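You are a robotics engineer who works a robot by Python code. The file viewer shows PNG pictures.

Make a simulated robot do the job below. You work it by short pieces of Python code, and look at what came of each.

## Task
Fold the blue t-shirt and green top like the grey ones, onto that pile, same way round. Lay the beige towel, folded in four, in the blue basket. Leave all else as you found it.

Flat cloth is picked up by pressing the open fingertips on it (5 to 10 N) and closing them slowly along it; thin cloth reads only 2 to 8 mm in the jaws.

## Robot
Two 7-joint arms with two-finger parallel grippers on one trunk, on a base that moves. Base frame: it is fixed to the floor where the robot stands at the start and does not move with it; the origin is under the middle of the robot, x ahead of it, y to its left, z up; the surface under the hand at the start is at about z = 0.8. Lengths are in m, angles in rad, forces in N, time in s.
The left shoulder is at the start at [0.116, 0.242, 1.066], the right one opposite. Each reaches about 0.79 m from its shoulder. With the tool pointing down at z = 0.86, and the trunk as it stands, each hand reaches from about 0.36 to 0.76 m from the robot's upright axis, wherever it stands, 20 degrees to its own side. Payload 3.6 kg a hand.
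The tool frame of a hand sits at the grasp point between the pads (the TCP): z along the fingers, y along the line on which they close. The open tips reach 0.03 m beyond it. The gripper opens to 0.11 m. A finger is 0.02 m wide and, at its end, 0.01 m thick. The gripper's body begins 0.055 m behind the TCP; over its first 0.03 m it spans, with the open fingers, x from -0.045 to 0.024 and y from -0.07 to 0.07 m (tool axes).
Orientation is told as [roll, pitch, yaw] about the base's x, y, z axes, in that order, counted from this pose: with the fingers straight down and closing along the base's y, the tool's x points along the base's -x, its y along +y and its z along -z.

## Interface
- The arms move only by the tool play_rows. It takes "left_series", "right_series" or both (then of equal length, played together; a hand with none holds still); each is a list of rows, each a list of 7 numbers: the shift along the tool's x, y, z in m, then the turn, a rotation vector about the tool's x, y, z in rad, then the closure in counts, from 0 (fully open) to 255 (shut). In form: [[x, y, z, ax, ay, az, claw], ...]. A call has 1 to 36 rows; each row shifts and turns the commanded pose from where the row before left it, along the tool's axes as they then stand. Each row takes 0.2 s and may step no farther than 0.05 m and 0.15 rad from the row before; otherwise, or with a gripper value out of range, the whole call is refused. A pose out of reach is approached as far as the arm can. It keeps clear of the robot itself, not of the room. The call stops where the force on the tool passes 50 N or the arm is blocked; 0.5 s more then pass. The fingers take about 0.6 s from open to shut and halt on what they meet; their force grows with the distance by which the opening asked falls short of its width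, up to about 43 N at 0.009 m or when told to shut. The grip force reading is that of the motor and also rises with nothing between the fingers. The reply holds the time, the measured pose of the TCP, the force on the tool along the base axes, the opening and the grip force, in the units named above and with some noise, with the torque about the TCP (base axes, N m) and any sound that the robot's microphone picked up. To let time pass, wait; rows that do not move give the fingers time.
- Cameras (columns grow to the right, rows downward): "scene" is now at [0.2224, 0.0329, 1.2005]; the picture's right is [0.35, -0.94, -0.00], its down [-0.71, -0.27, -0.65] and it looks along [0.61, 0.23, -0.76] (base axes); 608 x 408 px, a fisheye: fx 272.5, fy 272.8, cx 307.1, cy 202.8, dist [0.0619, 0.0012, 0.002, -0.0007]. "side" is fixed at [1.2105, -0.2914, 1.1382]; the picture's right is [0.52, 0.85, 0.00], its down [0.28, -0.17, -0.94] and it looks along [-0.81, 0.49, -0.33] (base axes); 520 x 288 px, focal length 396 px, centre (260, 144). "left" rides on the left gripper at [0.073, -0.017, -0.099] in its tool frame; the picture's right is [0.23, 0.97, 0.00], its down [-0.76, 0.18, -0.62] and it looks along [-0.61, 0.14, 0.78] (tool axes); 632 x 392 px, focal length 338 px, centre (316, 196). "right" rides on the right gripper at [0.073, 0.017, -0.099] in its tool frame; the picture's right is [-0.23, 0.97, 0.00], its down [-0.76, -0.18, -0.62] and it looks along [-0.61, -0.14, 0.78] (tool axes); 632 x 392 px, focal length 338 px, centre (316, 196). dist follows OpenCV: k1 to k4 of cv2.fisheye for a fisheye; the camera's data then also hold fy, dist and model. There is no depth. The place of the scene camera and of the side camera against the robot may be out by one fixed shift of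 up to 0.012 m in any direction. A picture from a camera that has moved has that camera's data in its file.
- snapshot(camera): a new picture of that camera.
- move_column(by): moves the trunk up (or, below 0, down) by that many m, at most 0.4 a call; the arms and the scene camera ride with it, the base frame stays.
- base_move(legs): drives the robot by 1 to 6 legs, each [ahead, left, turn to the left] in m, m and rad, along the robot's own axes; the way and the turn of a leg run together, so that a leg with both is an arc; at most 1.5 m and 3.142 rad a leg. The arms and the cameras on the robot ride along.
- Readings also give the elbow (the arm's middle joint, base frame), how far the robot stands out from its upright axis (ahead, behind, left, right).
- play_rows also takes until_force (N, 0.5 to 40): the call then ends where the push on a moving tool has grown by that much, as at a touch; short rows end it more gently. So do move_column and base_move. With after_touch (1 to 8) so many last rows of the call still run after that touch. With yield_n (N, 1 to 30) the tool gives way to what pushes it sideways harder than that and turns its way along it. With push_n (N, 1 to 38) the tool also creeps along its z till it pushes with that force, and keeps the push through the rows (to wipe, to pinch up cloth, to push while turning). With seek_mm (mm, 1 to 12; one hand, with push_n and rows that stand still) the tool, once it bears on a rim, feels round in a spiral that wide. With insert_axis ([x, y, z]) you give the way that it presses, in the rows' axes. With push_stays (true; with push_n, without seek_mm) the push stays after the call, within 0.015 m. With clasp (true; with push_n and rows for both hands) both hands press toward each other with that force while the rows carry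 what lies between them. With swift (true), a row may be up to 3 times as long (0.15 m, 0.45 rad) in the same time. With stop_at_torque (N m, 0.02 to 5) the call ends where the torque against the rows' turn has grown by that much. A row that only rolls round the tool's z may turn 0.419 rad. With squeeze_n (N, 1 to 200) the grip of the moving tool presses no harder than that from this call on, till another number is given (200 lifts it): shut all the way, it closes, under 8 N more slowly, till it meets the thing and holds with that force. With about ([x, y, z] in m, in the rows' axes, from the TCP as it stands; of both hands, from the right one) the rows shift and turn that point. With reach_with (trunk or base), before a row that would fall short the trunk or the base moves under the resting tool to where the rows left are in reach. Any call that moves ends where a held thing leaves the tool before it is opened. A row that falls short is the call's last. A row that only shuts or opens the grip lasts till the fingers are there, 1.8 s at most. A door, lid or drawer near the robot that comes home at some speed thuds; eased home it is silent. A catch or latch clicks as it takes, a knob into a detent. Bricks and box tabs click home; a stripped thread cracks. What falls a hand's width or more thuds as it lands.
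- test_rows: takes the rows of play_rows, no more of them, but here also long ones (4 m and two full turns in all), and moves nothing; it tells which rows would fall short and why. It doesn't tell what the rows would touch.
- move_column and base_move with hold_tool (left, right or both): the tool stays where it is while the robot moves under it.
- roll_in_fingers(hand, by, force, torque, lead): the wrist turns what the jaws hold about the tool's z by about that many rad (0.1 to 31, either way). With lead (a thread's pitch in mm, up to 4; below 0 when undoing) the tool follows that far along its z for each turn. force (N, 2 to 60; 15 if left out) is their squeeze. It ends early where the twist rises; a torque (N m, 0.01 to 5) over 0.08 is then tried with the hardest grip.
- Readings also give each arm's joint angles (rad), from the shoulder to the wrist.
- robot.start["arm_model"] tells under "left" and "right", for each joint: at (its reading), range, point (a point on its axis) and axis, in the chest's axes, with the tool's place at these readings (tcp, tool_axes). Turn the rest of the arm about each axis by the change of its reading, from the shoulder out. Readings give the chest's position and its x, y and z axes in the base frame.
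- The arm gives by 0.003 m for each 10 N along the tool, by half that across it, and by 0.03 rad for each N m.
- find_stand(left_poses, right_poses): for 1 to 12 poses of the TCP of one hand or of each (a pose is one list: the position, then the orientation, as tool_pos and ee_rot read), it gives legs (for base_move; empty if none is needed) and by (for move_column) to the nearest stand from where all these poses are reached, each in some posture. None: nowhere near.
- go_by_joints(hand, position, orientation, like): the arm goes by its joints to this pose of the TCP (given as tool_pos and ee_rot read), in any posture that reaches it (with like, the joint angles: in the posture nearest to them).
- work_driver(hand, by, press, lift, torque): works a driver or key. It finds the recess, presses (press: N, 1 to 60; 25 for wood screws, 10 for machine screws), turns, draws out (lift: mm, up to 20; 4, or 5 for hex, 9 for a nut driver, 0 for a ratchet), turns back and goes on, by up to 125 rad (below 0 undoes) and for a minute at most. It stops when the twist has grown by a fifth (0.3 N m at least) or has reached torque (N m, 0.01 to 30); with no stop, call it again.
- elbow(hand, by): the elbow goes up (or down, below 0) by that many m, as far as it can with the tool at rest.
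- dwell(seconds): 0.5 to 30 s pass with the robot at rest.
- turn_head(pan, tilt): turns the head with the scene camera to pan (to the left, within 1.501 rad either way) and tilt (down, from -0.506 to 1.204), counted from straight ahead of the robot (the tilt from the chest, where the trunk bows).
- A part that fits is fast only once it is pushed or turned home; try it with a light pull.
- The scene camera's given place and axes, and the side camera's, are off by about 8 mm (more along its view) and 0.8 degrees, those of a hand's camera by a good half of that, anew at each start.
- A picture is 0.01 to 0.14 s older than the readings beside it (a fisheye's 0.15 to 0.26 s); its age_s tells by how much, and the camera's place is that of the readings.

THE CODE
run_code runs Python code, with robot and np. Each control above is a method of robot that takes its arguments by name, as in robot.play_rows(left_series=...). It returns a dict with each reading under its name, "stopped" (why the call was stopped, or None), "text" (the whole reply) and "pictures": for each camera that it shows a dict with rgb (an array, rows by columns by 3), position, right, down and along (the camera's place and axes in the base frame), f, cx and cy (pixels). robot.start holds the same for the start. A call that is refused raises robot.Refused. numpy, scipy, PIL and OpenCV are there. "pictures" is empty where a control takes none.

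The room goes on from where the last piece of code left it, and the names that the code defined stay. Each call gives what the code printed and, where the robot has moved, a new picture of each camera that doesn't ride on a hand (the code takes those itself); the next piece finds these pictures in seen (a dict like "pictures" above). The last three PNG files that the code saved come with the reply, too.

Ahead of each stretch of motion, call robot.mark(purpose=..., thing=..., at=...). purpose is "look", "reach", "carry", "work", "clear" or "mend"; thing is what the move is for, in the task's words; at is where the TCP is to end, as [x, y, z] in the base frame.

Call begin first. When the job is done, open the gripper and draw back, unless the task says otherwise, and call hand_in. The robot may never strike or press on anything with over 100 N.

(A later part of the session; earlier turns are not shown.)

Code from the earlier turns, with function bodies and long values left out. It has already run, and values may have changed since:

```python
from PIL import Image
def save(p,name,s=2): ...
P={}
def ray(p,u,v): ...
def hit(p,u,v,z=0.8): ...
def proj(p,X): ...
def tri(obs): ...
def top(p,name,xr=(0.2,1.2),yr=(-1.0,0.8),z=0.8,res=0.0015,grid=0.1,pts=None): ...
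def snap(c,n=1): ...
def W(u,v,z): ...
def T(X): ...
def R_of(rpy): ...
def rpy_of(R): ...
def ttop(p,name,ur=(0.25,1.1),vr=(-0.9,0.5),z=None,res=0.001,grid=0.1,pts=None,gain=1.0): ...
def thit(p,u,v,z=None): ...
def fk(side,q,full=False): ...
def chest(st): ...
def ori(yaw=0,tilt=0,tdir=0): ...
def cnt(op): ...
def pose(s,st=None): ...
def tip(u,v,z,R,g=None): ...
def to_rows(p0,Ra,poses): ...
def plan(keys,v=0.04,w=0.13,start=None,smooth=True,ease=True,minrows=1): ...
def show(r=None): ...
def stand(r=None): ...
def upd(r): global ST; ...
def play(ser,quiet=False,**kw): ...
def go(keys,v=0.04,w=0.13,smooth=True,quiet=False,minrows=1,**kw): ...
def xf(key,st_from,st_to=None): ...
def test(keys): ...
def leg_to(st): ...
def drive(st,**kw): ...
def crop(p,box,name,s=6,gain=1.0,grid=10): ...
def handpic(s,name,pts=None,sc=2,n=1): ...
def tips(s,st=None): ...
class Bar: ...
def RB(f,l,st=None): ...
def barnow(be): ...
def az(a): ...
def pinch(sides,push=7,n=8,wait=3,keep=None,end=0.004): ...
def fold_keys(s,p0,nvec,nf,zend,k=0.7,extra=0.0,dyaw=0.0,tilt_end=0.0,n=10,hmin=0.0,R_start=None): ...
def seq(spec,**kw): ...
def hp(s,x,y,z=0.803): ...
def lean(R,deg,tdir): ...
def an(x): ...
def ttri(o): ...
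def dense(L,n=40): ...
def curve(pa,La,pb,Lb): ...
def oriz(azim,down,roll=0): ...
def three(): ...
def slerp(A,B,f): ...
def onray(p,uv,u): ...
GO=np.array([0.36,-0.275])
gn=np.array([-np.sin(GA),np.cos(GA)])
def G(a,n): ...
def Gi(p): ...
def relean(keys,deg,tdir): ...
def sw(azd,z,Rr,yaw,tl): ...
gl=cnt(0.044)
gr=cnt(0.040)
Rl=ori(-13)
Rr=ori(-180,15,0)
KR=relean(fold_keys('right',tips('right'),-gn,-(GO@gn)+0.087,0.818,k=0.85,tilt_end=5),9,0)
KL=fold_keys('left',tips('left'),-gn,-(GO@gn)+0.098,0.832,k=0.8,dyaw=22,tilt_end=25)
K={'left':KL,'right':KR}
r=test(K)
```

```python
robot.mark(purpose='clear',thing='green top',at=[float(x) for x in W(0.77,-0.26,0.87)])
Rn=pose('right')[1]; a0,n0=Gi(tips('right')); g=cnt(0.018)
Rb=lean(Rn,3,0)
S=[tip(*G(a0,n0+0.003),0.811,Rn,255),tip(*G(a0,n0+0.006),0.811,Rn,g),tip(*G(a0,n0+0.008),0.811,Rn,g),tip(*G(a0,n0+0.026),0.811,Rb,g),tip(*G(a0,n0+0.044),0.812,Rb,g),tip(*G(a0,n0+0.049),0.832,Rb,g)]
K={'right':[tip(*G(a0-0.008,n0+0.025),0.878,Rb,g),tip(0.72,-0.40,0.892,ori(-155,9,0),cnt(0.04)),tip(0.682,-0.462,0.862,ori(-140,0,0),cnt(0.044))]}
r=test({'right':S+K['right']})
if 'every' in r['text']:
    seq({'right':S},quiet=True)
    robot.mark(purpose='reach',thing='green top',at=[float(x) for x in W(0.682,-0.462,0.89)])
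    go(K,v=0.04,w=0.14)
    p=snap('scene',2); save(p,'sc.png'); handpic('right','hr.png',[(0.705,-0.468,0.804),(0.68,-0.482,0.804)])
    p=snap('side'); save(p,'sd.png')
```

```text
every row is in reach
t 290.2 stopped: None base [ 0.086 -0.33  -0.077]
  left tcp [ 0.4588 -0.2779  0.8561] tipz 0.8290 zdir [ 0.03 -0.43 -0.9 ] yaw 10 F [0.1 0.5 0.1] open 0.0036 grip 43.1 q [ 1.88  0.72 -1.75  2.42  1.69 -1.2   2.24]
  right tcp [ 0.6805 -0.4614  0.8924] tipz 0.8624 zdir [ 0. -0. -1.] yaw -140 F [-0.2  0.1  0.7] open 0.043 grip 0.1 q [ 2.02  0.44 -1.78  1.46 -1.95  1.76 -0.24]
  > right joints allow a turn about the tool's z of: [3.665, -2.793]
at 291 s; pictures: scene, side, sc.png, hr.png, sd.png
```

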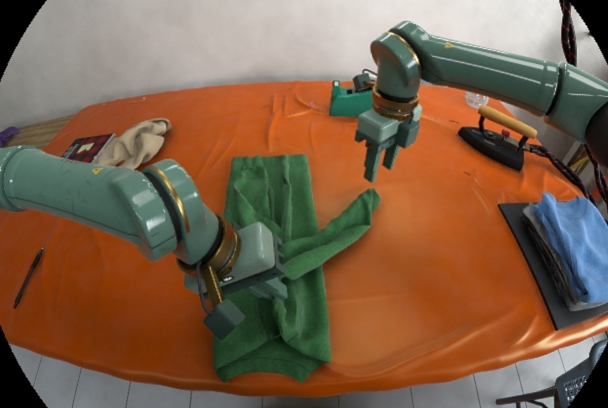

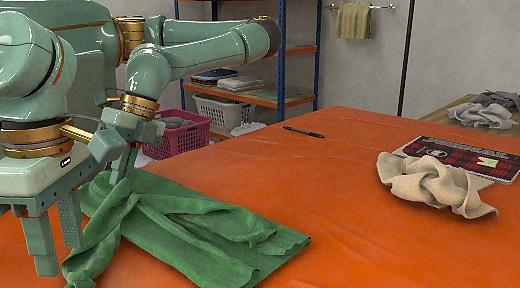

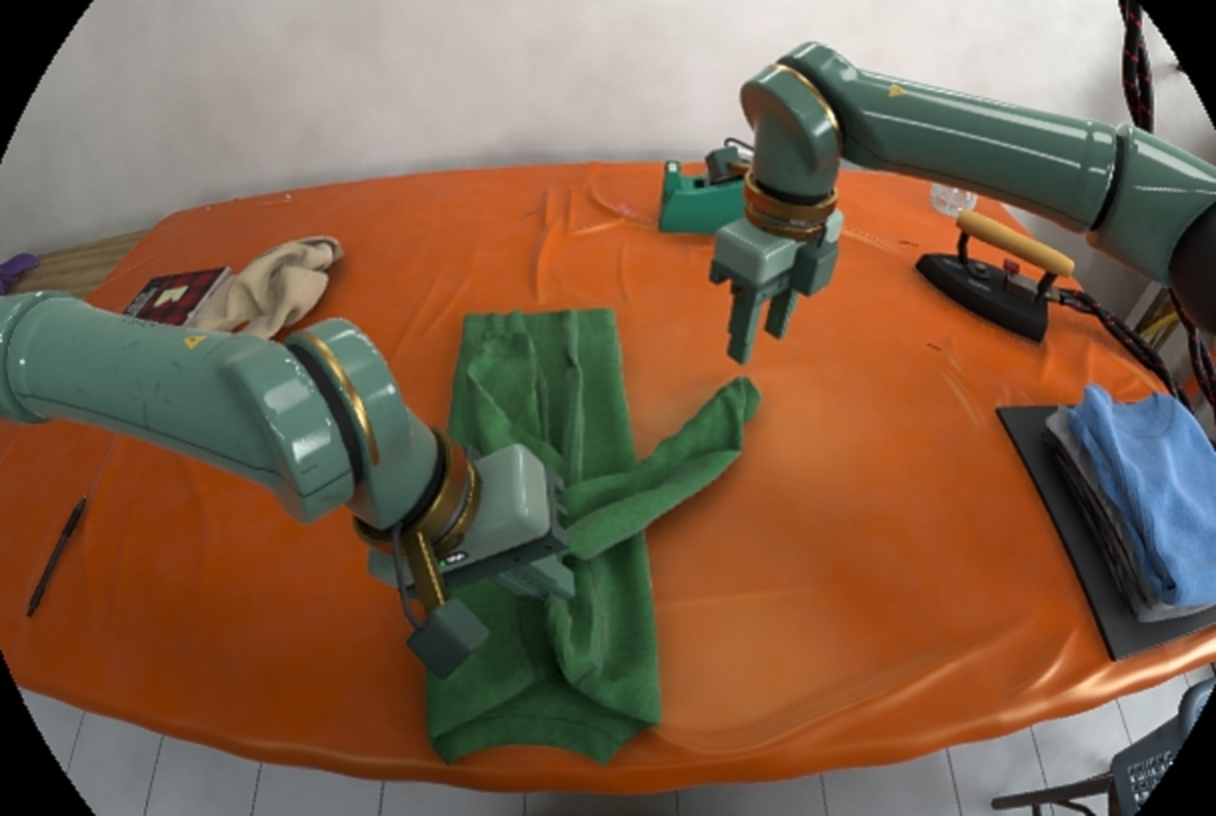

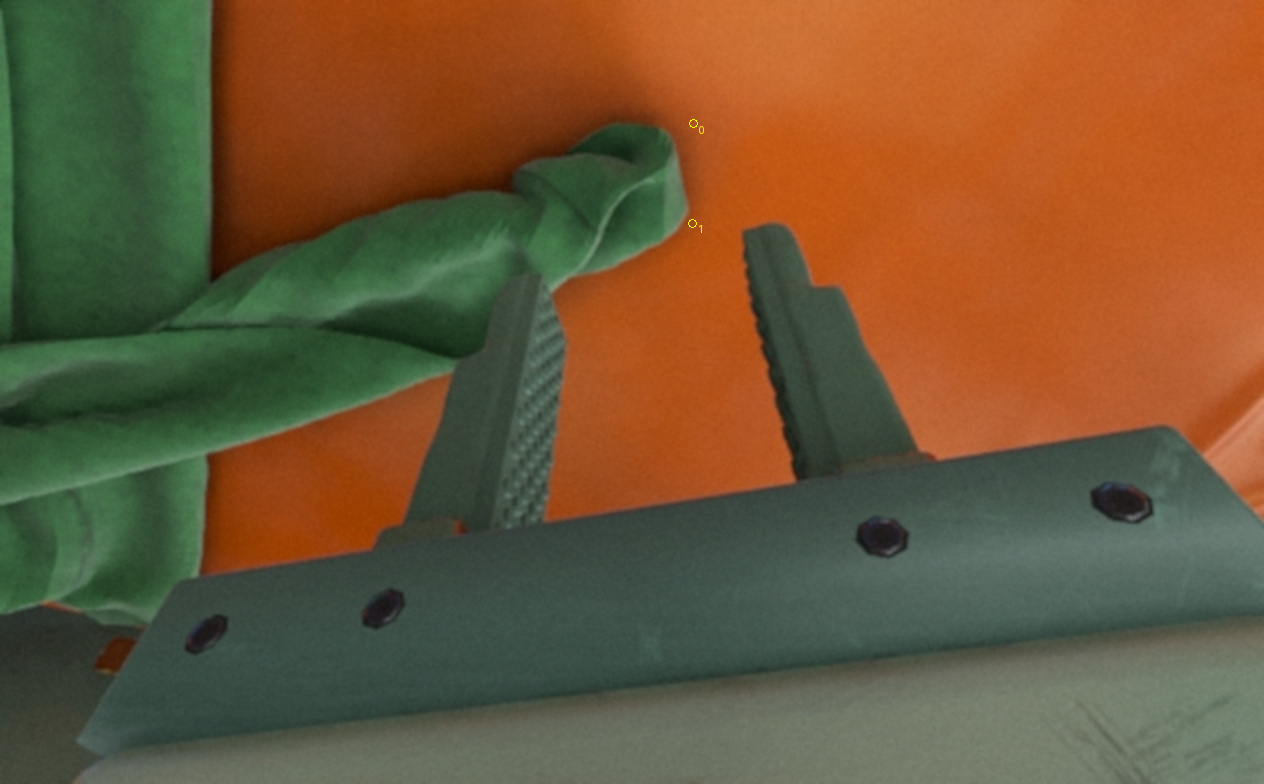

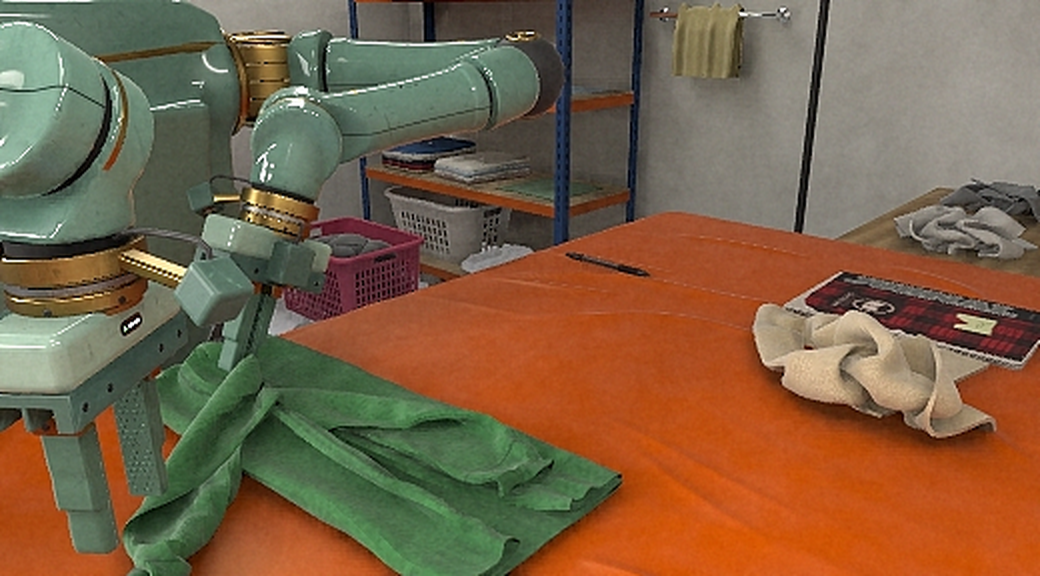

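```python
c1=hp('right',668,135,0.808); c2=hp('right',688,215,0.806); c3=hp('right',530,225,0.81); print(c1,c2,c3)
ce=(c1+c2)[:2]/2; nn=ce-c3[:2]; nn/=np.linalg.norm(nn); azn=np.degrees(np.arctan2(nn[1],nn[0])); print(azn)
azn=-42; nn=np.array([np.cos(np.radians(azn)),np.sin(np.radians(azn))])
yaw=azn-90
cc=ce+nn*(0.006-0.022)
K={'right':[tip(*cc,0.838,ori(yaw),cnt(0.044)),tip(*cc,0.807,ori(yaw),cnt(0.044))]}
r=test(K)
if 'every' in r['text']:
    robot.mark(purpose='reach',thing='green top',at=[float(x) for x in K['right'][-1][0]])
    go(K,v=0.025,w=0.1,quiet=True)
    a=snap('right')
    r=pinch(['right'],keep={'right':-1},wait=4)
    b=snap('right'); Image.fromarray(np.hstack([a['rgb'],b['rgb']])).save('hh.png')
    print(tips('right'),Gi(tips('right')),tips('left'),np.linalg.norm(tips('right')-tips('left')))
```

```text
[ 0.7002 -0.4626  0.808 ] [ 0.6823 -0.4791  0.806 ] [ 0.6607 -0.439   0.81  ]
-46.2575506822361
every row is in reach
t 295.4 stopped: None base [ 0.086 -0.33  -0.077]
  left tcp [ 0.4585 -0.2782  0.8562] tipz 0.8291 zdir [ 0.03 -0.43 -0.9 ] yaw 10 F [0.2 0.4 0.2] open 0.0036 grip 42.9 q [ 1.88  0.72 -1.75  2.42  1.69 -1.2   2.24]
  right tcp [ 0.6658 -0.4472  0.8287] tipz 0.7987 zdir [ 0.  0. -1.] yaw -132 F [ 1.5 -1.7  6.3] open 0.0035 grip 42.9 q [ 1.91  0.43 -1.8   1.5  -1.99  1.64 -0.26]
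  > right joints allow a turn about the tool's z of: [3.665, -2.793]
[ 0.6658 -0.4472  0.7987] [ 0.2944 -0.191 ] [ 0.4595 -0.291   0.8291] 0.2605056328828424
at 295 s; pictures: scene, side, hh.png
```

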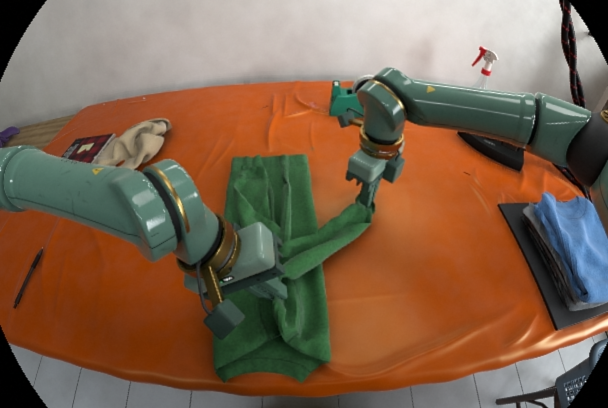

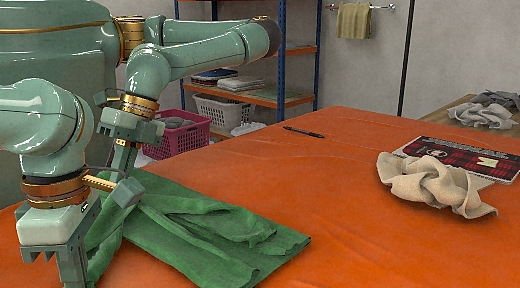

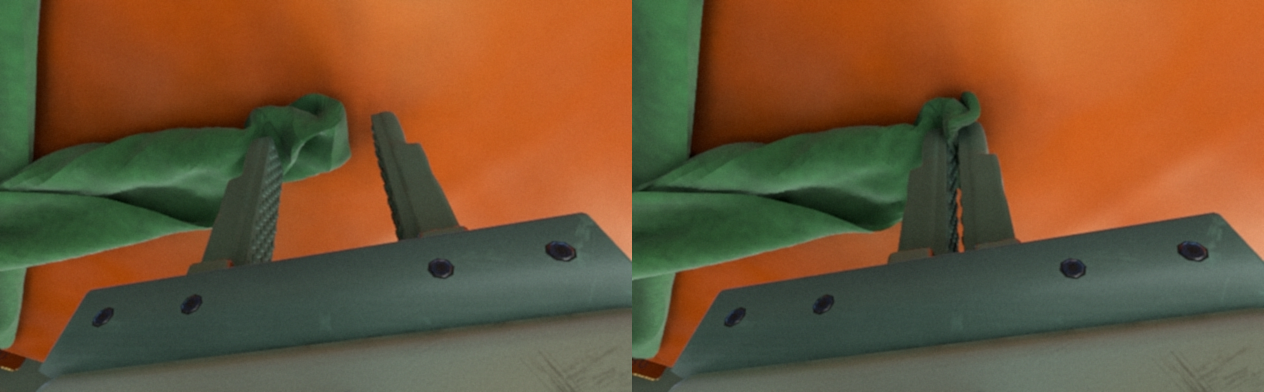

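```python
tr=tips('left')
K={'right':[sw(-36,0.85,0.262,-130,0),sw(-28,0.90,0.267,-122,0),sw(-13,0.915,0.272,-106,2),sw(-1,0.88,0.276,-92,5),sw(0.5,0.824,0.277,-87,8)]}
r=test(K)
if 'every' in r['text']:
    robot.mark(purpose='work',thing='green top',at=[float(x) for x in K['right'][-1][0]])
    go(K,v=0.025,w=0.12)
    print(Gi(tips('right')))
    p=snap('scene',2); save(p,'sc.png'); handpic('right','hr.png')
    p=snap('side'); save(p,'sd.png')
```

```text
every row is in reach
t 299.3 stopped: None base [ 0.086 -0.33  -0.077]
  left tcp [ 0.4588 -0.2779  0.8562] tipz 0.8291 zdir [ 0.03 -0.43 -0.9 ] yaw 10 F [0.1 0.4 0.2] open 0.0036 grip 42.8 q [ 1.88  0.72 -1.75  2.42  1.69 -1.2   2.24]
  right tcp [ 0.7307 -0.2873  0.8505] tipz 0.8208 zdir [ 0.14  0.   -0.99] yaw -87 F [ 0.  -0.2  0.4] open 0.0034 grip 42.6 q [ 1.92 -0.16 -1.85  0.8  -1.9   1.59 -1.14]
  > right joints allow a turn about the tool's z of: [4.363, -1.745]
[ 0.3733 -0.0357]
at 299 s; pictures: scene, side, sc.png, hr.png, sd.png
```

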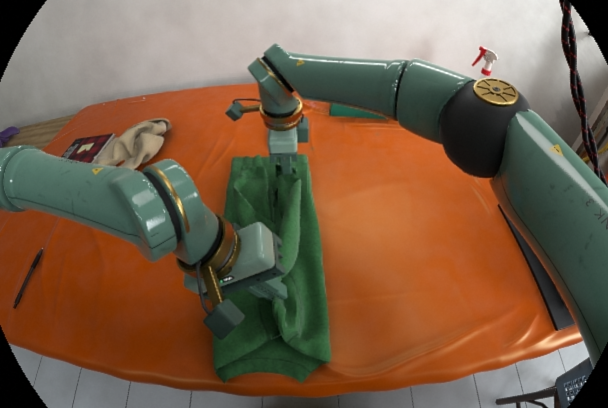

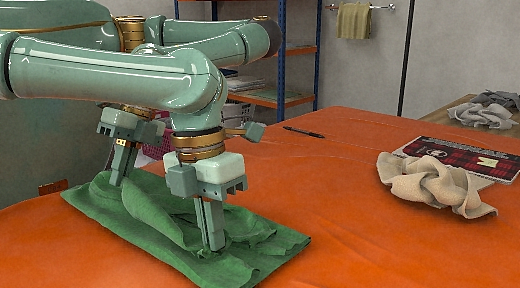

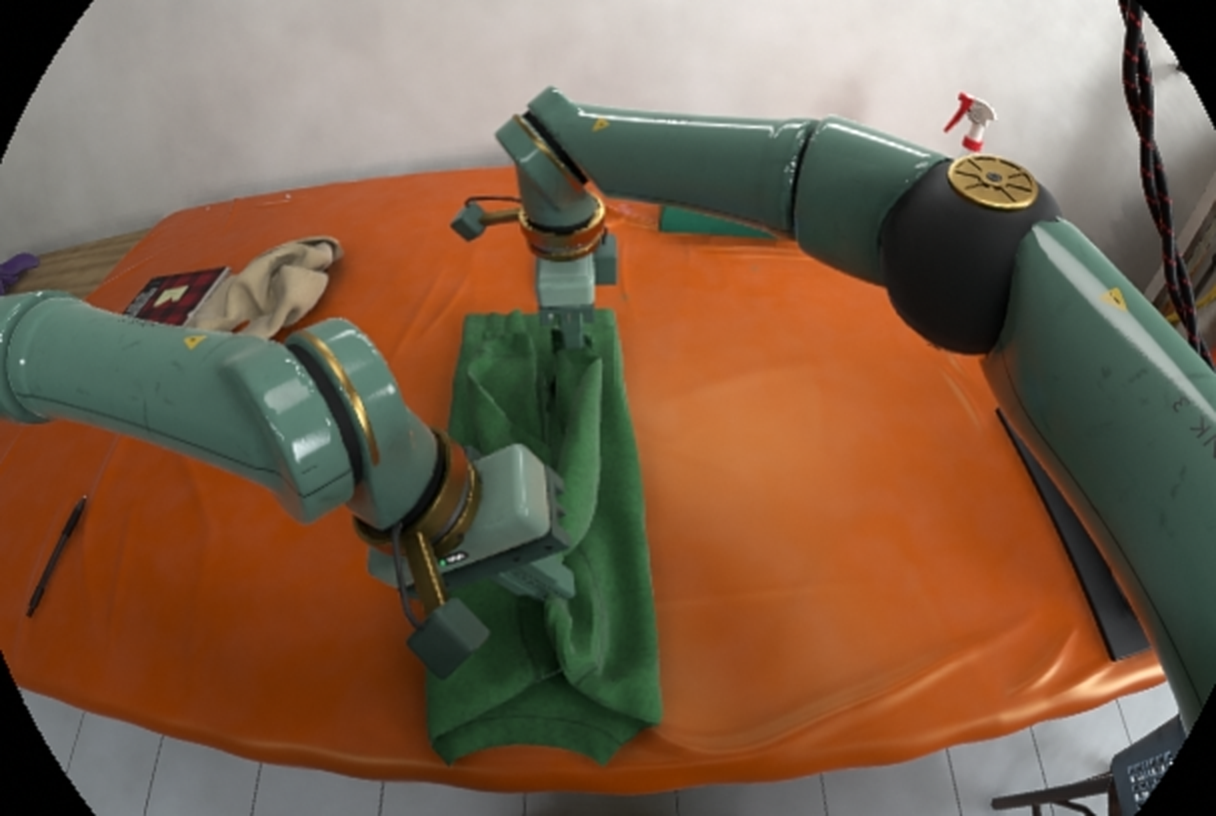

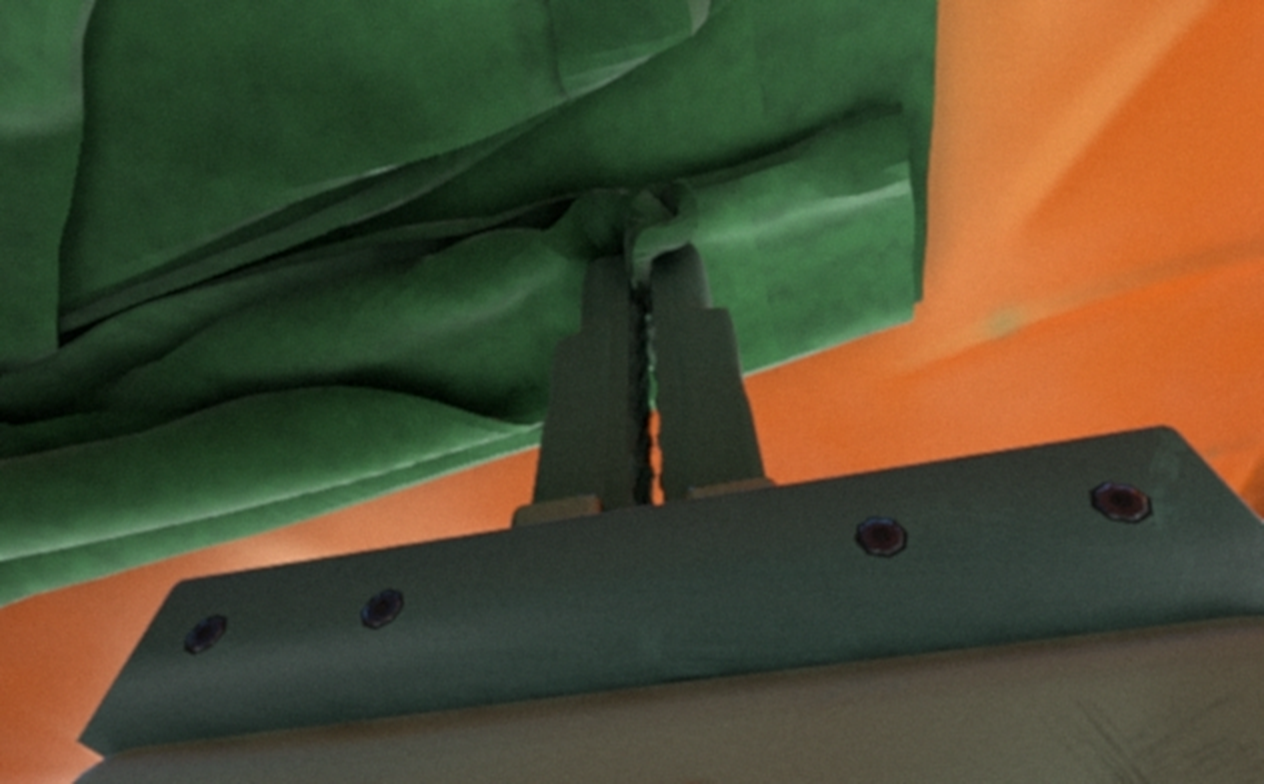

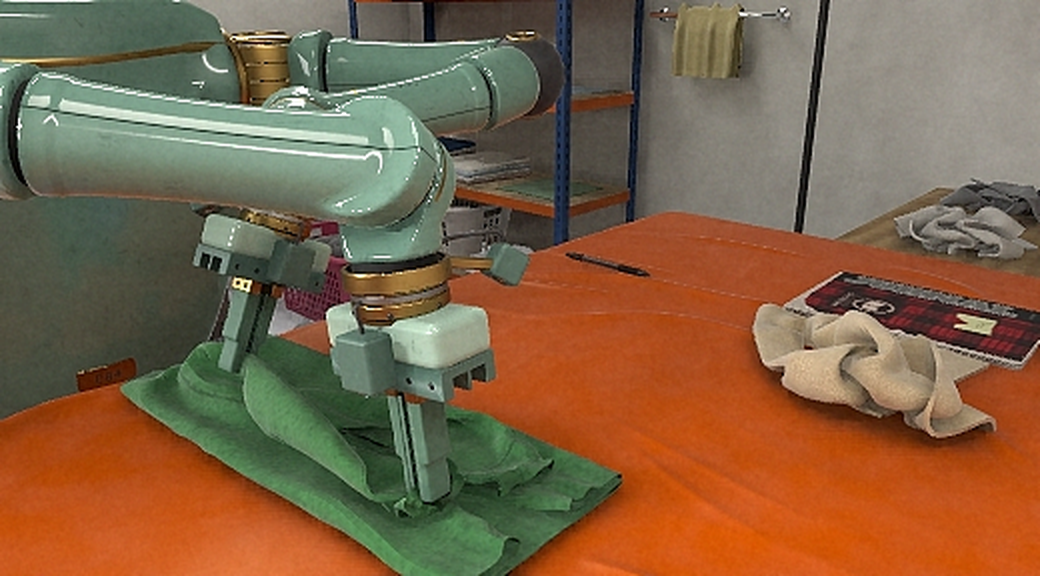

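```python
Rl=pose('left')[1]; Rr=pose('right')[1]
al,nl=Gi(tips('left')); ar,nr=Gi(tips('right')); g=cnt(0.018)
Rr1=lean(Rr,4,0); Rr2=lean(Rr,8,0); Rr3=lean(Rr,12,0)
Rl1=lean(Rl,-5,-86); Rl2=lean(Rl,-10,-86)
S={'right':[tip(*G(ar+0.008,nr),0.818,Rr1,255),tip(*G(ar+0.010,nr),0.817,Rr1,g),tip(*G(ar+0.012,nr),0.817,Rr1,g),tip(*G(ar+0.026,nr),0.817,Rr2,g),tip(*G(ar+0.040,nr),0.818,Rr3,g),tip(*G(ar+0.042,nr),0.842,Rr3,g)],
   'left':[tip(*G(al,nl+0.003),0.823,Rl1,255),tip(*G(al,nl+0.005),0.822,Rl1,g),tip(*G(al,nl+0.007),0.822,Rl1,g),tip(*G(al,nl+0.024),0.822,Rl2,g),tip(*G(al,nl+0.042),0.823,Rl2,g),tip(*G(al,nl+0.048),0.846,Rl2,g)]}
K={'right':[tip(0.745,-0.31,0.895,ori(-105,12,0),g),tip(0.64,-0.40,0.93,ori(-170,4,0),cnt(0.03)),tip(0.53,-0.43,0.93,ori(-235,8,95),cnt(0.04))],
   'left':[tip(0.46,-0.21,0.885,ori(-5,12,-86),g),tip(0.475,-0.175,0.915,ori(-40,10,-86),cnt(0.03)),tip(0.48,-0.16,0.925,ori(-75,10,-86),cnt(0.04))]}
r=test({s:S[s]+K[s] for s in S})
if 'every' in r['text']:
    robot.mark(purpose='clear',thing='green top',at=[float(x) for x in K['left'][-1][0]])
    seq(S,quiet=True); go(K,v=0.04,w=0.145)
    p=snap('scene',2); save(p,'sc.png'); ttop(p,'tt.png',ur=(0.3,0.9),vr=(-0.6,0.1),res=0.0007,z=0.804)
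    p=snap('side'); save(p,'sd.png')
```

```text
every row is in reach
t 305.6 stopped: None base [ 0.086 -0.33  -0.077]
  left tcp [ 0.4798 -0.1554  0.9534] tipz 0.9238 zdir [ 0.01 -0.17 -0.99] yaw -75 F [0.3 0.  0.3] open 0.0386 grip 0.0 q [ 2.06  1.   -1.5   2.37  2.42 -1.8   0.64]
  right tcp [ 0.5303 -0.4331  0.9605] tipz 0.9308 zdir [-0.01  0.14 -0.99] yaw 124 F [0.  0.  0.8] open 0.0404 grip 0.0 q [ 1.95  0.63 -1.4   2.08 -1.99  1.94  1.8 ]
  > left joints allow a turn about the tool's z of: [4.363, -2.967]
  > right joints allow a turn about the tool's z of: [1.745, -4.887]
at 306 s; pictures: scene, side, sc.png, tt.png, sd.png
```

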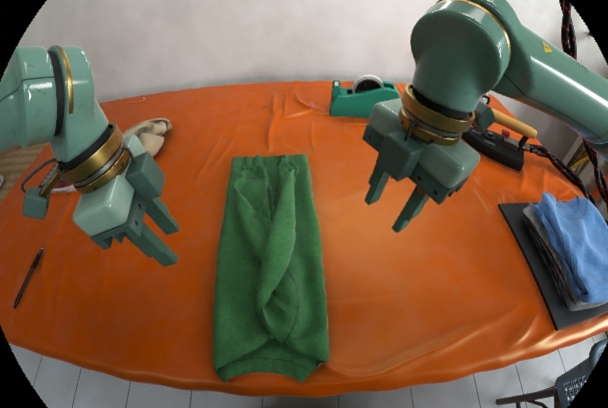

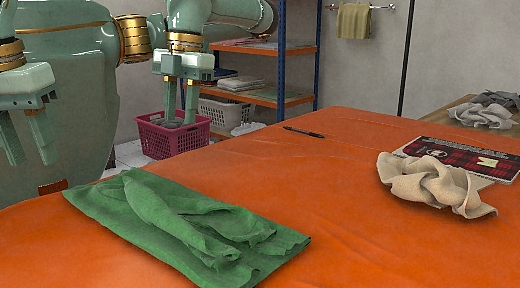

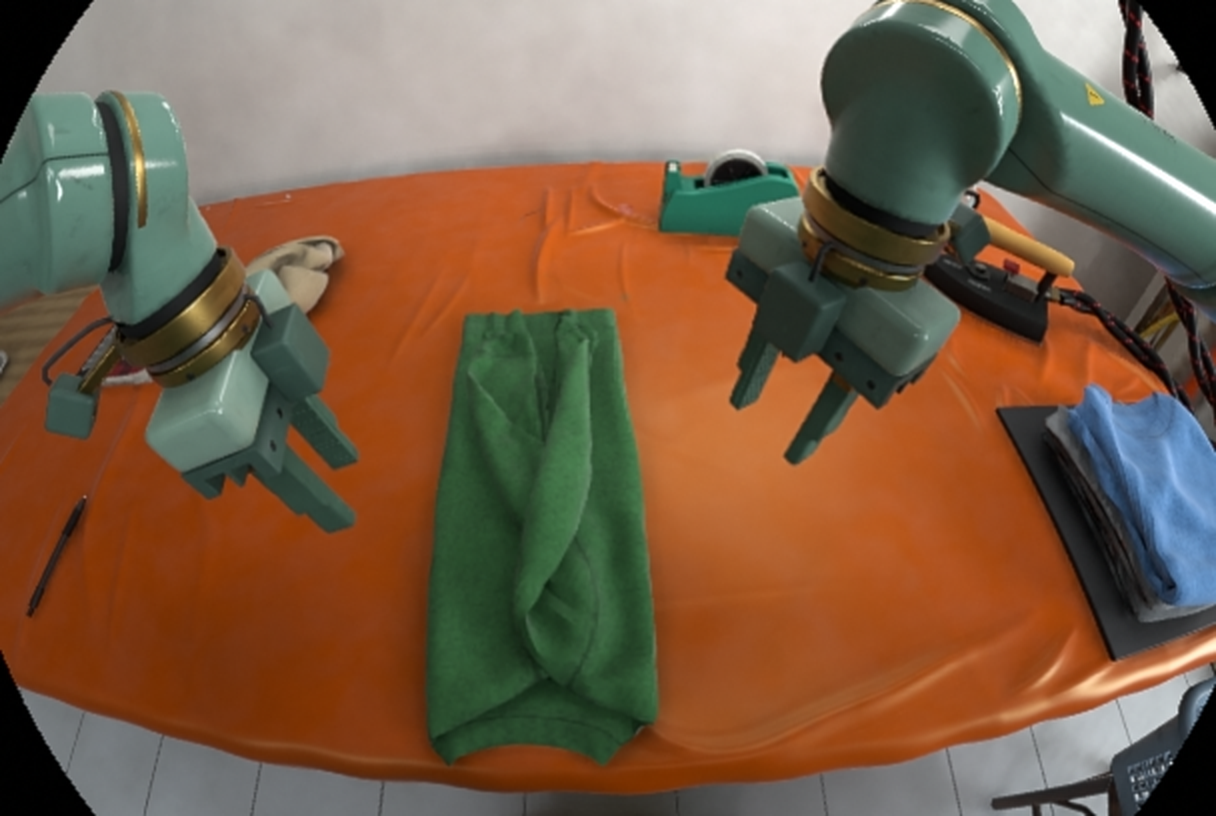

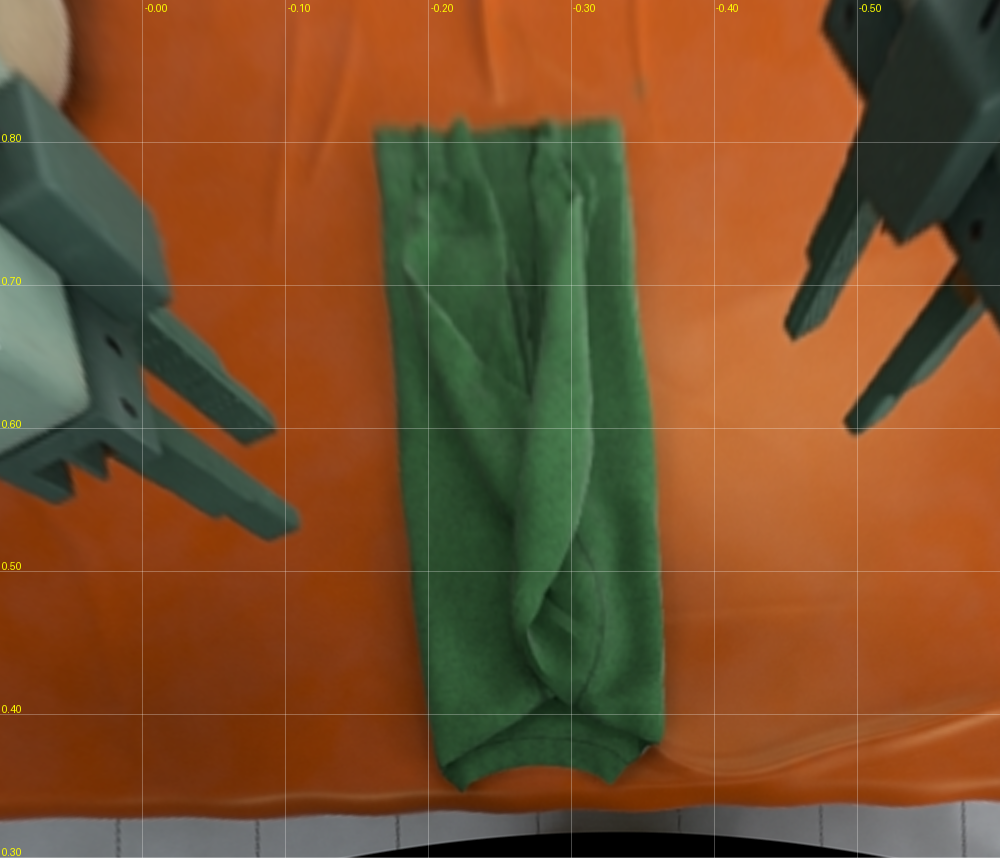

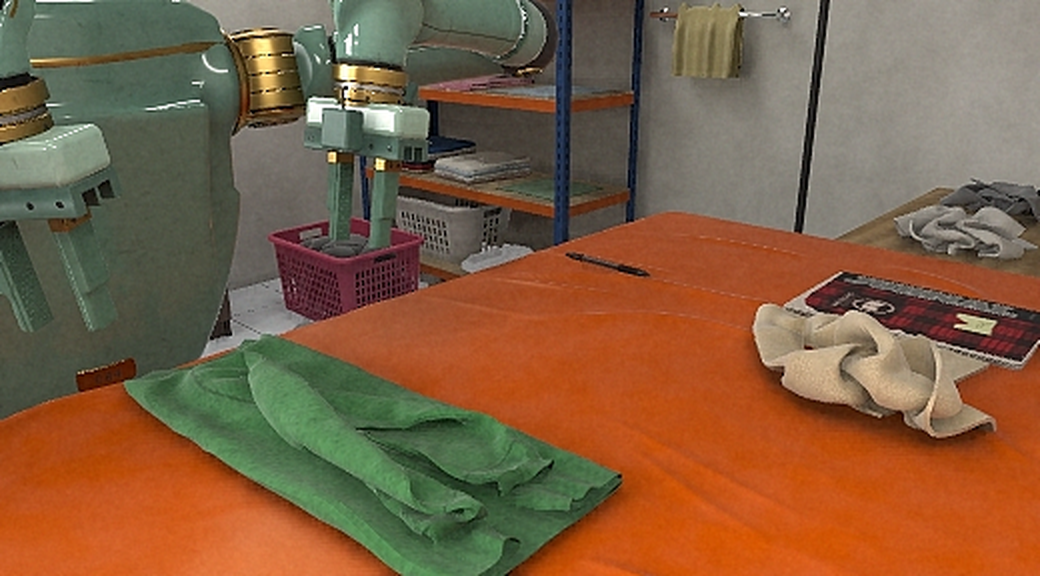

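```python
GO=np.array([0.37,-0.285]); GA=np.radians(4.8)
ga=np.array([np.cos(GA),np.sin(GA)]); gn=np.array([-np.sin(GA),np.cos(GA)])
def oL(fw,sd=9): return lean(ori(-90+4.8,sd,-90+4.8),fw,4.8)
def oR(fw,sd=9): return lean(ori(-270+4.8,sd,90+4.8),fw,4.8)
for bu in (0.055,0.07):
  S4=np.array([bu,-0.285-(0.37-bu)*np.tan(GA),4.8])
  K={}
  for s,sg,o in (('left',1,oL),('right',-1,oR)):
    K[s]=[tip(*G(0.03,sg*0.075),0.87,o(0)),tip(*G(0.0,sg*0.066),0.805,o(0)),tip(*G(0.03,sg*0.066),0.798,o(0)),tip(*G(0.06,sg*0.066),0.88,o(0)),tip(*G(0.21,sg*0.066),0.96,o(0)),tip(*G(0.36,sg*0.066),0.89,o(3)),tip(*G(0.405,sg*0.066),0.82,o(10)),tip(*G(0.44,sg*0.066),0.815,o(20))]
  print(S4); r=test({s:[xf(q,S4) for q in K[s]] for s in K})
```

```text
[ 0.055  -0.3115  4.8   ]
every row is in reach
[ 0.07   -0.3102  4.8   ]
left hand would fall short: row 2 (row 2: joint 4 at its end (1 is at the shoulder); short by 0.061 m and 0.0 rad; another posture of the arm reaches the last pose; with reach_with the robot looks for a place from which the rows are in reach)
right hand would fall short: row 2 (row 2: joint 4 at its end (1 is at the shoulder); short by 0.037 m and 0.0 rad; another posture of the arm reaches the last pose; with reach_with the robot looks for a place from which the rows are in reach)
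at 306 s; pictures: scene, side
```

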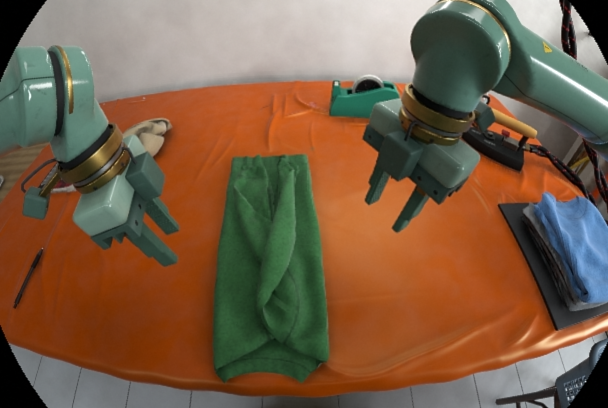

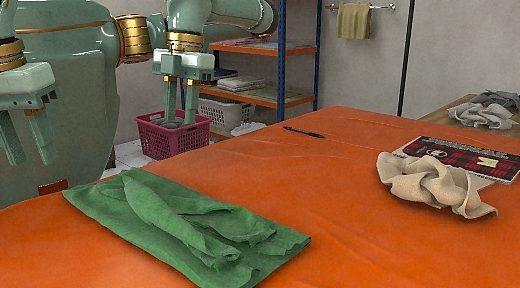

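```python
S4=np.array([0.047,-0.312,4.8])
robot.mark(purpose='reach',thing='green top',at=[float(x) for x in W(*G(0.008,0.068),0.89)])
r=drive(S4)
ps=snap('scene',2); ttop(ps,'tt.png',ur=(0.3,0.9),vr=(-0.6,0.1),res=0.0007,z=0.804)
K={'left':[tip(*G(0.012,0.071),0.858,oL(0),cnt(0.05))],'right':[tip(*G(0.012,-0.068),0.858,oR(0),cnt(0.044))]}
r=test(K)
if 'every' in r['text']: go(K,v=0.035,w=0.14)
handpic('left','hl.png',[(*G(0.0,0.066),0.803),(*G(0.03,0.066),0.803)])
handpic('right','hr.png',[(*G(0.0,-0.066),0.803),(*G(0.03,-0.066),0.803)])
```

```text
t 307.0 stopped: None base [ 0.051 -0.313  4.736]
  left tcp [ 0.4245 -0.1054  0.9533] tipz 0.9238 zdir [ 0.02 -0.17 -0.98] yaw -70 F [0.2 0.  0.2] open 0.0386 grip 0.1 q [ 2.06  1.   -1.5   2.37  2.42 -1.8   0.64]
  right tcp [ 0.4983 -0.3782  0.9601] tipz 0.9304 zdir [-0.02  0.14 -0.99] yaw 130 F [-0.1 -0.3  0.7] open 0.0404 grip 0.0 q [ 1.95  0.63 -1.4   2.08 -1.99  1.94  1.8 ]
every row is in reach
t 308.7 stopped: None base [ 0.051 -0.313  4.736]
  left tcp [ 0.3757 -0.2086  0.8885] tipz 0.8588 zdir [ 0.01 -0.15 -0.99] yaw -85 F [0.2 0.5 0.3] open 0.0497 grip 0.0 q [ 1.92  0.6  -1.58  2.48  2.09 -1.68  0.82]
  right tcp [ 0.387  -0.3564  0.8876] tipz 0.8580 zdir [-0.01  0.15 -0.99] yaw 95 F [-0.1 -0.2  0.9] open 0.0434 grip 0.0 q [ 1.69  0.52 -1.38  2.46 -2.26  1.96  2.84]
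  > left joints allow a turn about the tool's z of: [4.538, -3.316]
  > right joints allow a turn about the tool's z of: [0.698, -6.109]
at 309 s; pictures: scene, side, tt.png, hl.png, hr.png
```

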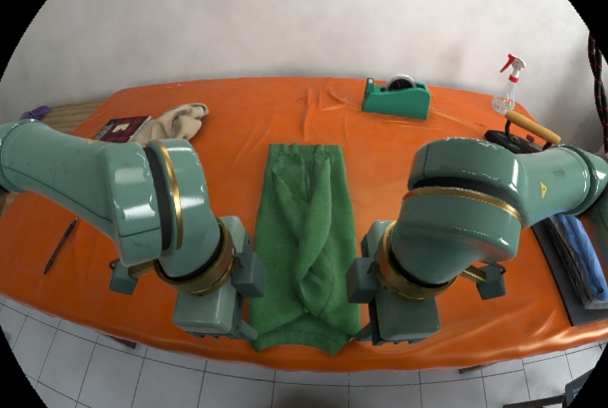

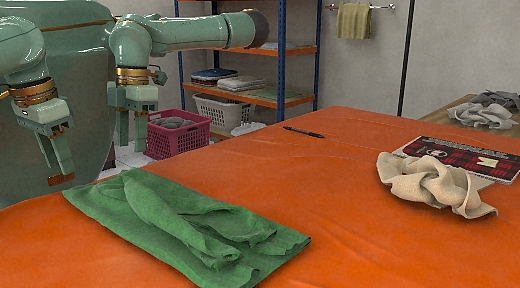

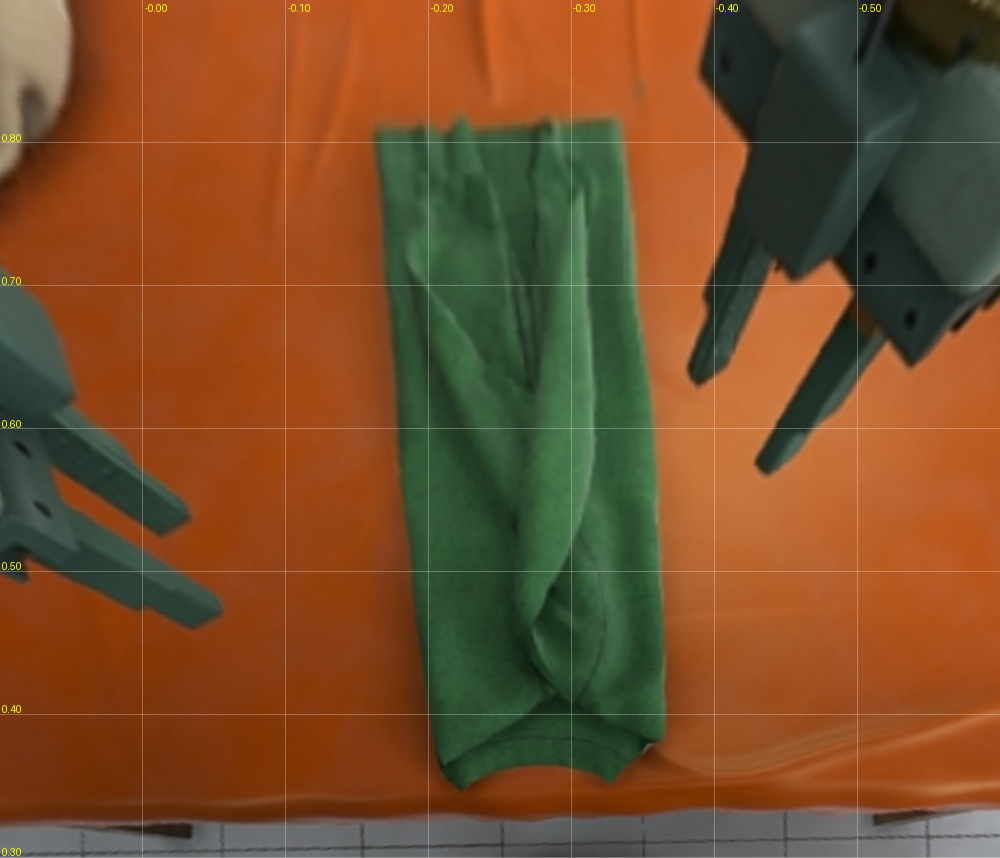

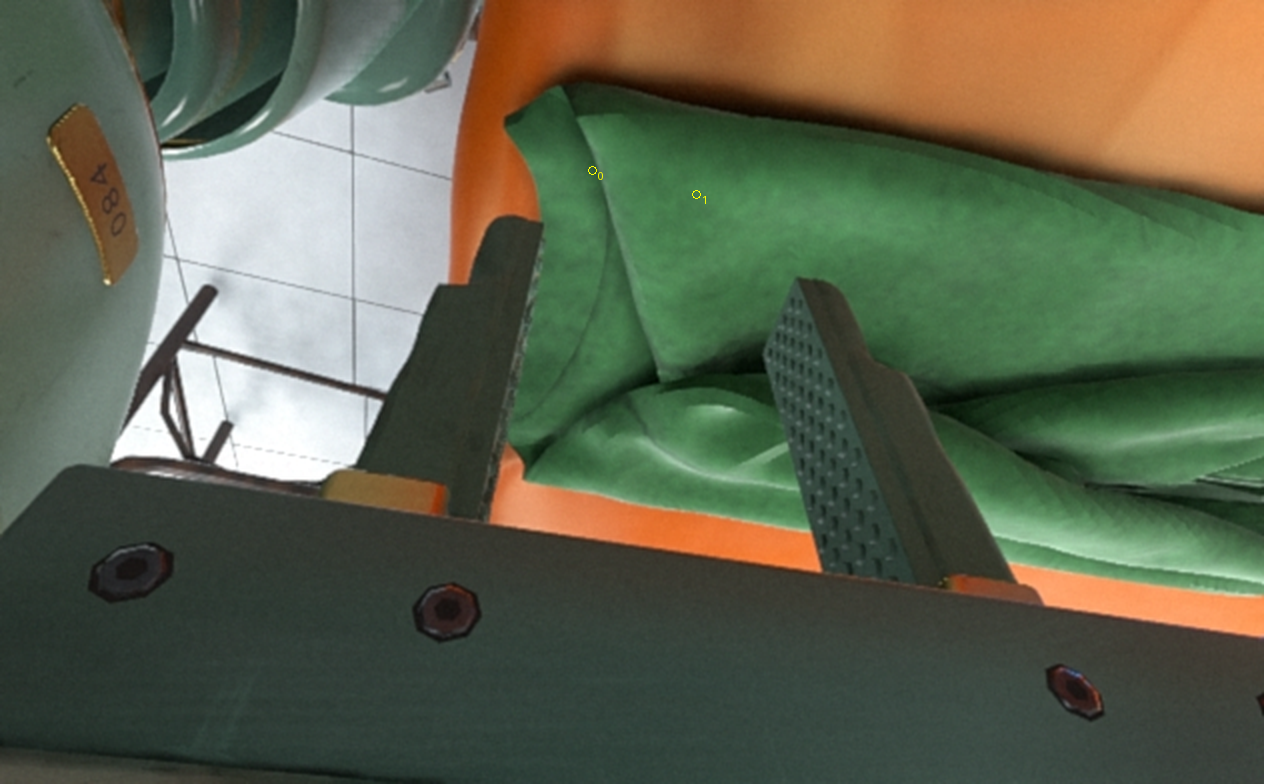

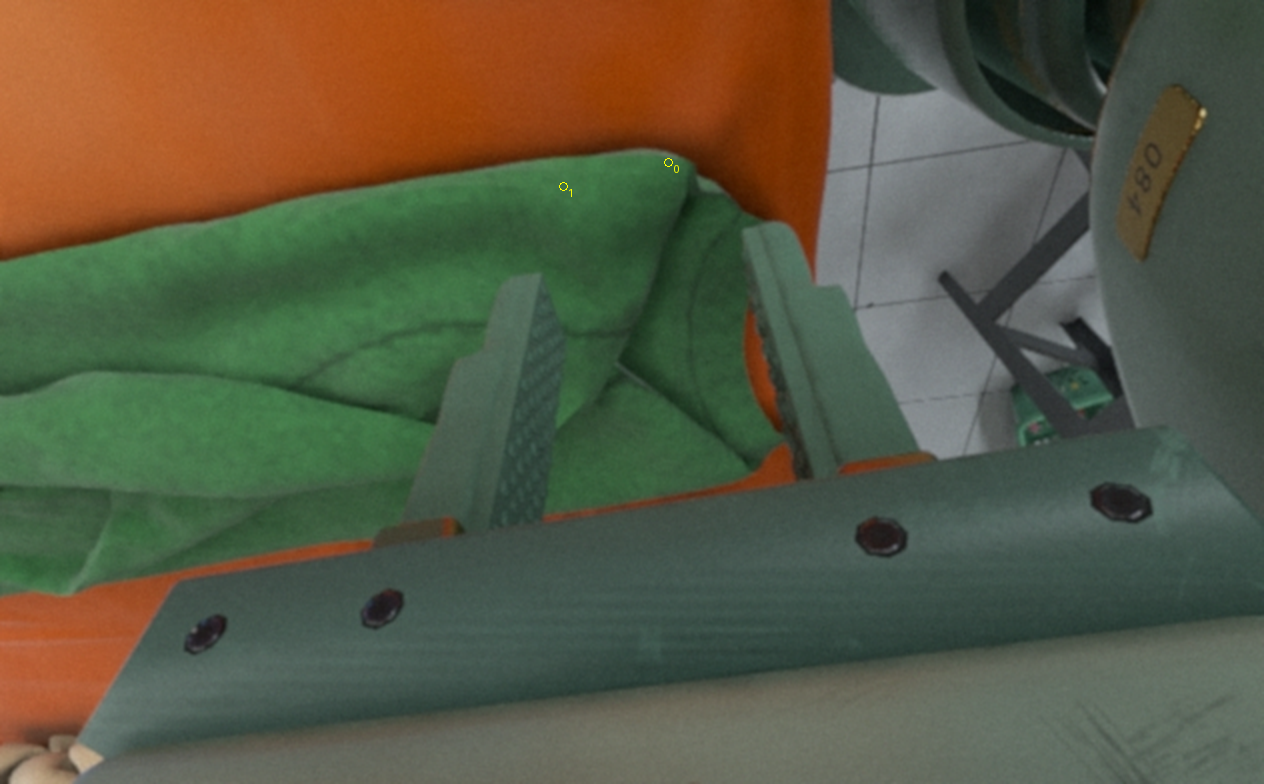

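```python
for nm,(x,y) in dict(coll=(506,122),cr=(563,86),e1=(720,108),e2=(1000,165),flap1=(580,118),flap2=(612,215),neck=(538,195)).items():
    print(nm,[Gi(hp('left',x,y,z)).round(3) for z in (0.803,0.81)])
for nm,(x,y) in dict(cr=(693,170),e0=(645,150),e1=(450,173),e2=(200,225),sh=(722,188),coll=(750,215),flap=(660,255)).items():
    print(nm,[Gi(hp('right',x,y,z)).round(3) for z in (0.803,0.812)])
print(ttri([(P['left'],527/2,479/2),(P['right'],693/2,170/2)]))
print(ttri([(P['left'],506/2,122/2),(P['right'],785/2,440/2)]))
```

```text
coll [array([-0.025,  0.074]), array([-0.024,  0.077])]
cr [array([-0.011,  0.087]), array([-0.011,  0.09 ])]
e1 [array([0.029, 0.091]), array([0.027, 0.094])]
e2 [array([0.106, 0.094]), array([0.102, 0.097])]
flap1 [array([-0.006,  0.08 ]), array([-0.006,  0.083])]
flap2 [array([0.008, 0.053]), array([0.008, 0.058])]
neck [array([-0.014,  0.054]), array([-0.013,  0.059])]
cr [array([-0.006, -0.062]), array([-0.006, -0.067])]
e0 [array([ 0.005, -0.071]), array([ 0.005, -0.076])]
e1 [array([ 0.059, -0.077]), array([ 0.055, -0.082])]
e2 [array([ 0.134, -0.079]), array([ 0.127, -0.083])]
sh [array([-0.013, -0.055]), array([-0.013, -0.06 ])]
coll [array([-0.02 , -0.044]), array([-0.019, -0.05 ])]
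flap [array([ 0.008, -0.037]), array([ 0.007, -0.043])]
(array([ 0.3722, -0.3537,  0.8147]), array([0.0028, 0.0028]))
(array([ 0.3393, -0.2158,  0.7988]), array([0.0001, 0.0001]))
at 309 s; pictures: none, as the robot has not moved
```

```python
gl=cnt(0.052); gr=cnt(0.047)
K={'left':[tip(*G(-0.002,0.076),0.835,oL(0,8),gl),tip(*G(-0.003,0.076),0.809,oL(0,8),gl)],
   'right':[tip(*G(0.002,-0.062),0.835,oR(0,8),gr),tip(*G(0.001,-0.062),0.809,oR(0,8),gr)]}
r=test(K)
if 'every' in r['text']:
    go(K,v=0.025,w=0.1,quiet=True)
    a=snap('left'); b=snap('right')
    r=pinch(['left','right'],keep={'left':1,'right':-1},wait=5,end=0.005)
    c_=snap('left'); d_=snap('right')
    Image.fromarray(np.vstack([np.hstack([a['rgb'],b['rgb']]),np.hstack([c_['rgb'],d_['rgb']])])).save('hh.png')
    print(Gi(tips('left')),Gi(tips('right')))
```

```text
left hand would fall short: row 1 (row 1: joint 4 at its end (1 is at the shoulder); short by 0.008 m and 0.0 rad; the last pose is in reach with the trunk moved by 0.05 m; with reach_with the robot looks for a place from which the rows are in reach)
at 309 s; pictures: scene, side
```

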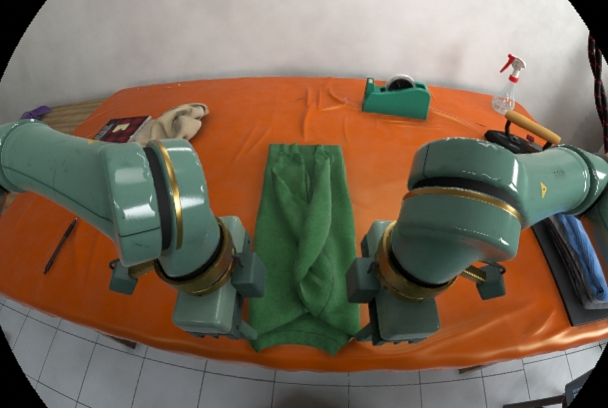

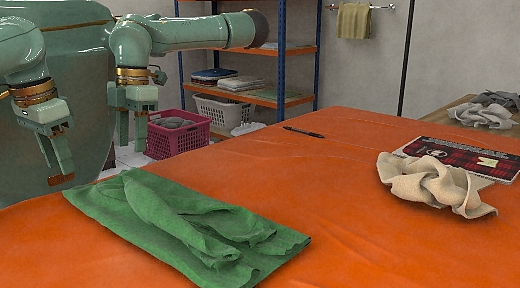

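```python
K={'left':[tip(*G(0.0,0.076),0.835,oL(0,4),gl),tip(*G(-0.003,0.076),0.809,oL(0,4),gl)],
   'right':[tip(*G(0.003,-0.062),0.835,oR(0,9),gr),tip(*G(0.001,-0.062),0.809,oR(0,9),gr)]}
r=test(K)
if 'every' in r['text']:
    go(K,v=0.025,w=0.1,quiet=True)
    a=snap('left'); b=snap('right')
    r=pinch(['left','right'],keep={'left':1,'right':-1},wait=5,end=0.005)
    c_=snap('left'); d_=snap('right')
    Image.fromarray(np.vstack([np.hstack([a['rgb'],b['rgb']]),np.hstack([c_['rgb'],d_['rgb']])])).save('hh.png')
    print(Gi(tips('left')),Gi(tips('right')))
```

```text
every row is in reach
t 313.2 stopped: None base [ 0.051 -0.313  4.736]
  left tcp [ 0.3813 -0.2065  0.8313] tipz 0.8014 zdir [ 0.   -0.08 -1.  ] yaw -85 F [-2.7  0.   7.1] open 0.0043 grip 42.8 q [ 1.81  0.55 -1.72  2.42  1.92 -1.69  0.83]
  right tcp [ 0.3962 -0.3485  0.8313] tipz 0.8017 zdir [-0.02  0.16 -0.99] yaw 95 F [-3.2  0.2  8.1] open 0.007 grip 4.8 q [ 1.58  0.53 -1.5   2.39 -2.41  1.86  2.82]
  > left joints allow a turn about the tool's z of: [4.363, -2.269]
  > right joints allow a turn about the tool's z of: [0.524, -6.283]
[0.0177 0.075 ] [ 0.0205 -0.0606]
at 313 s; pictures: scene, side, hh.png
```

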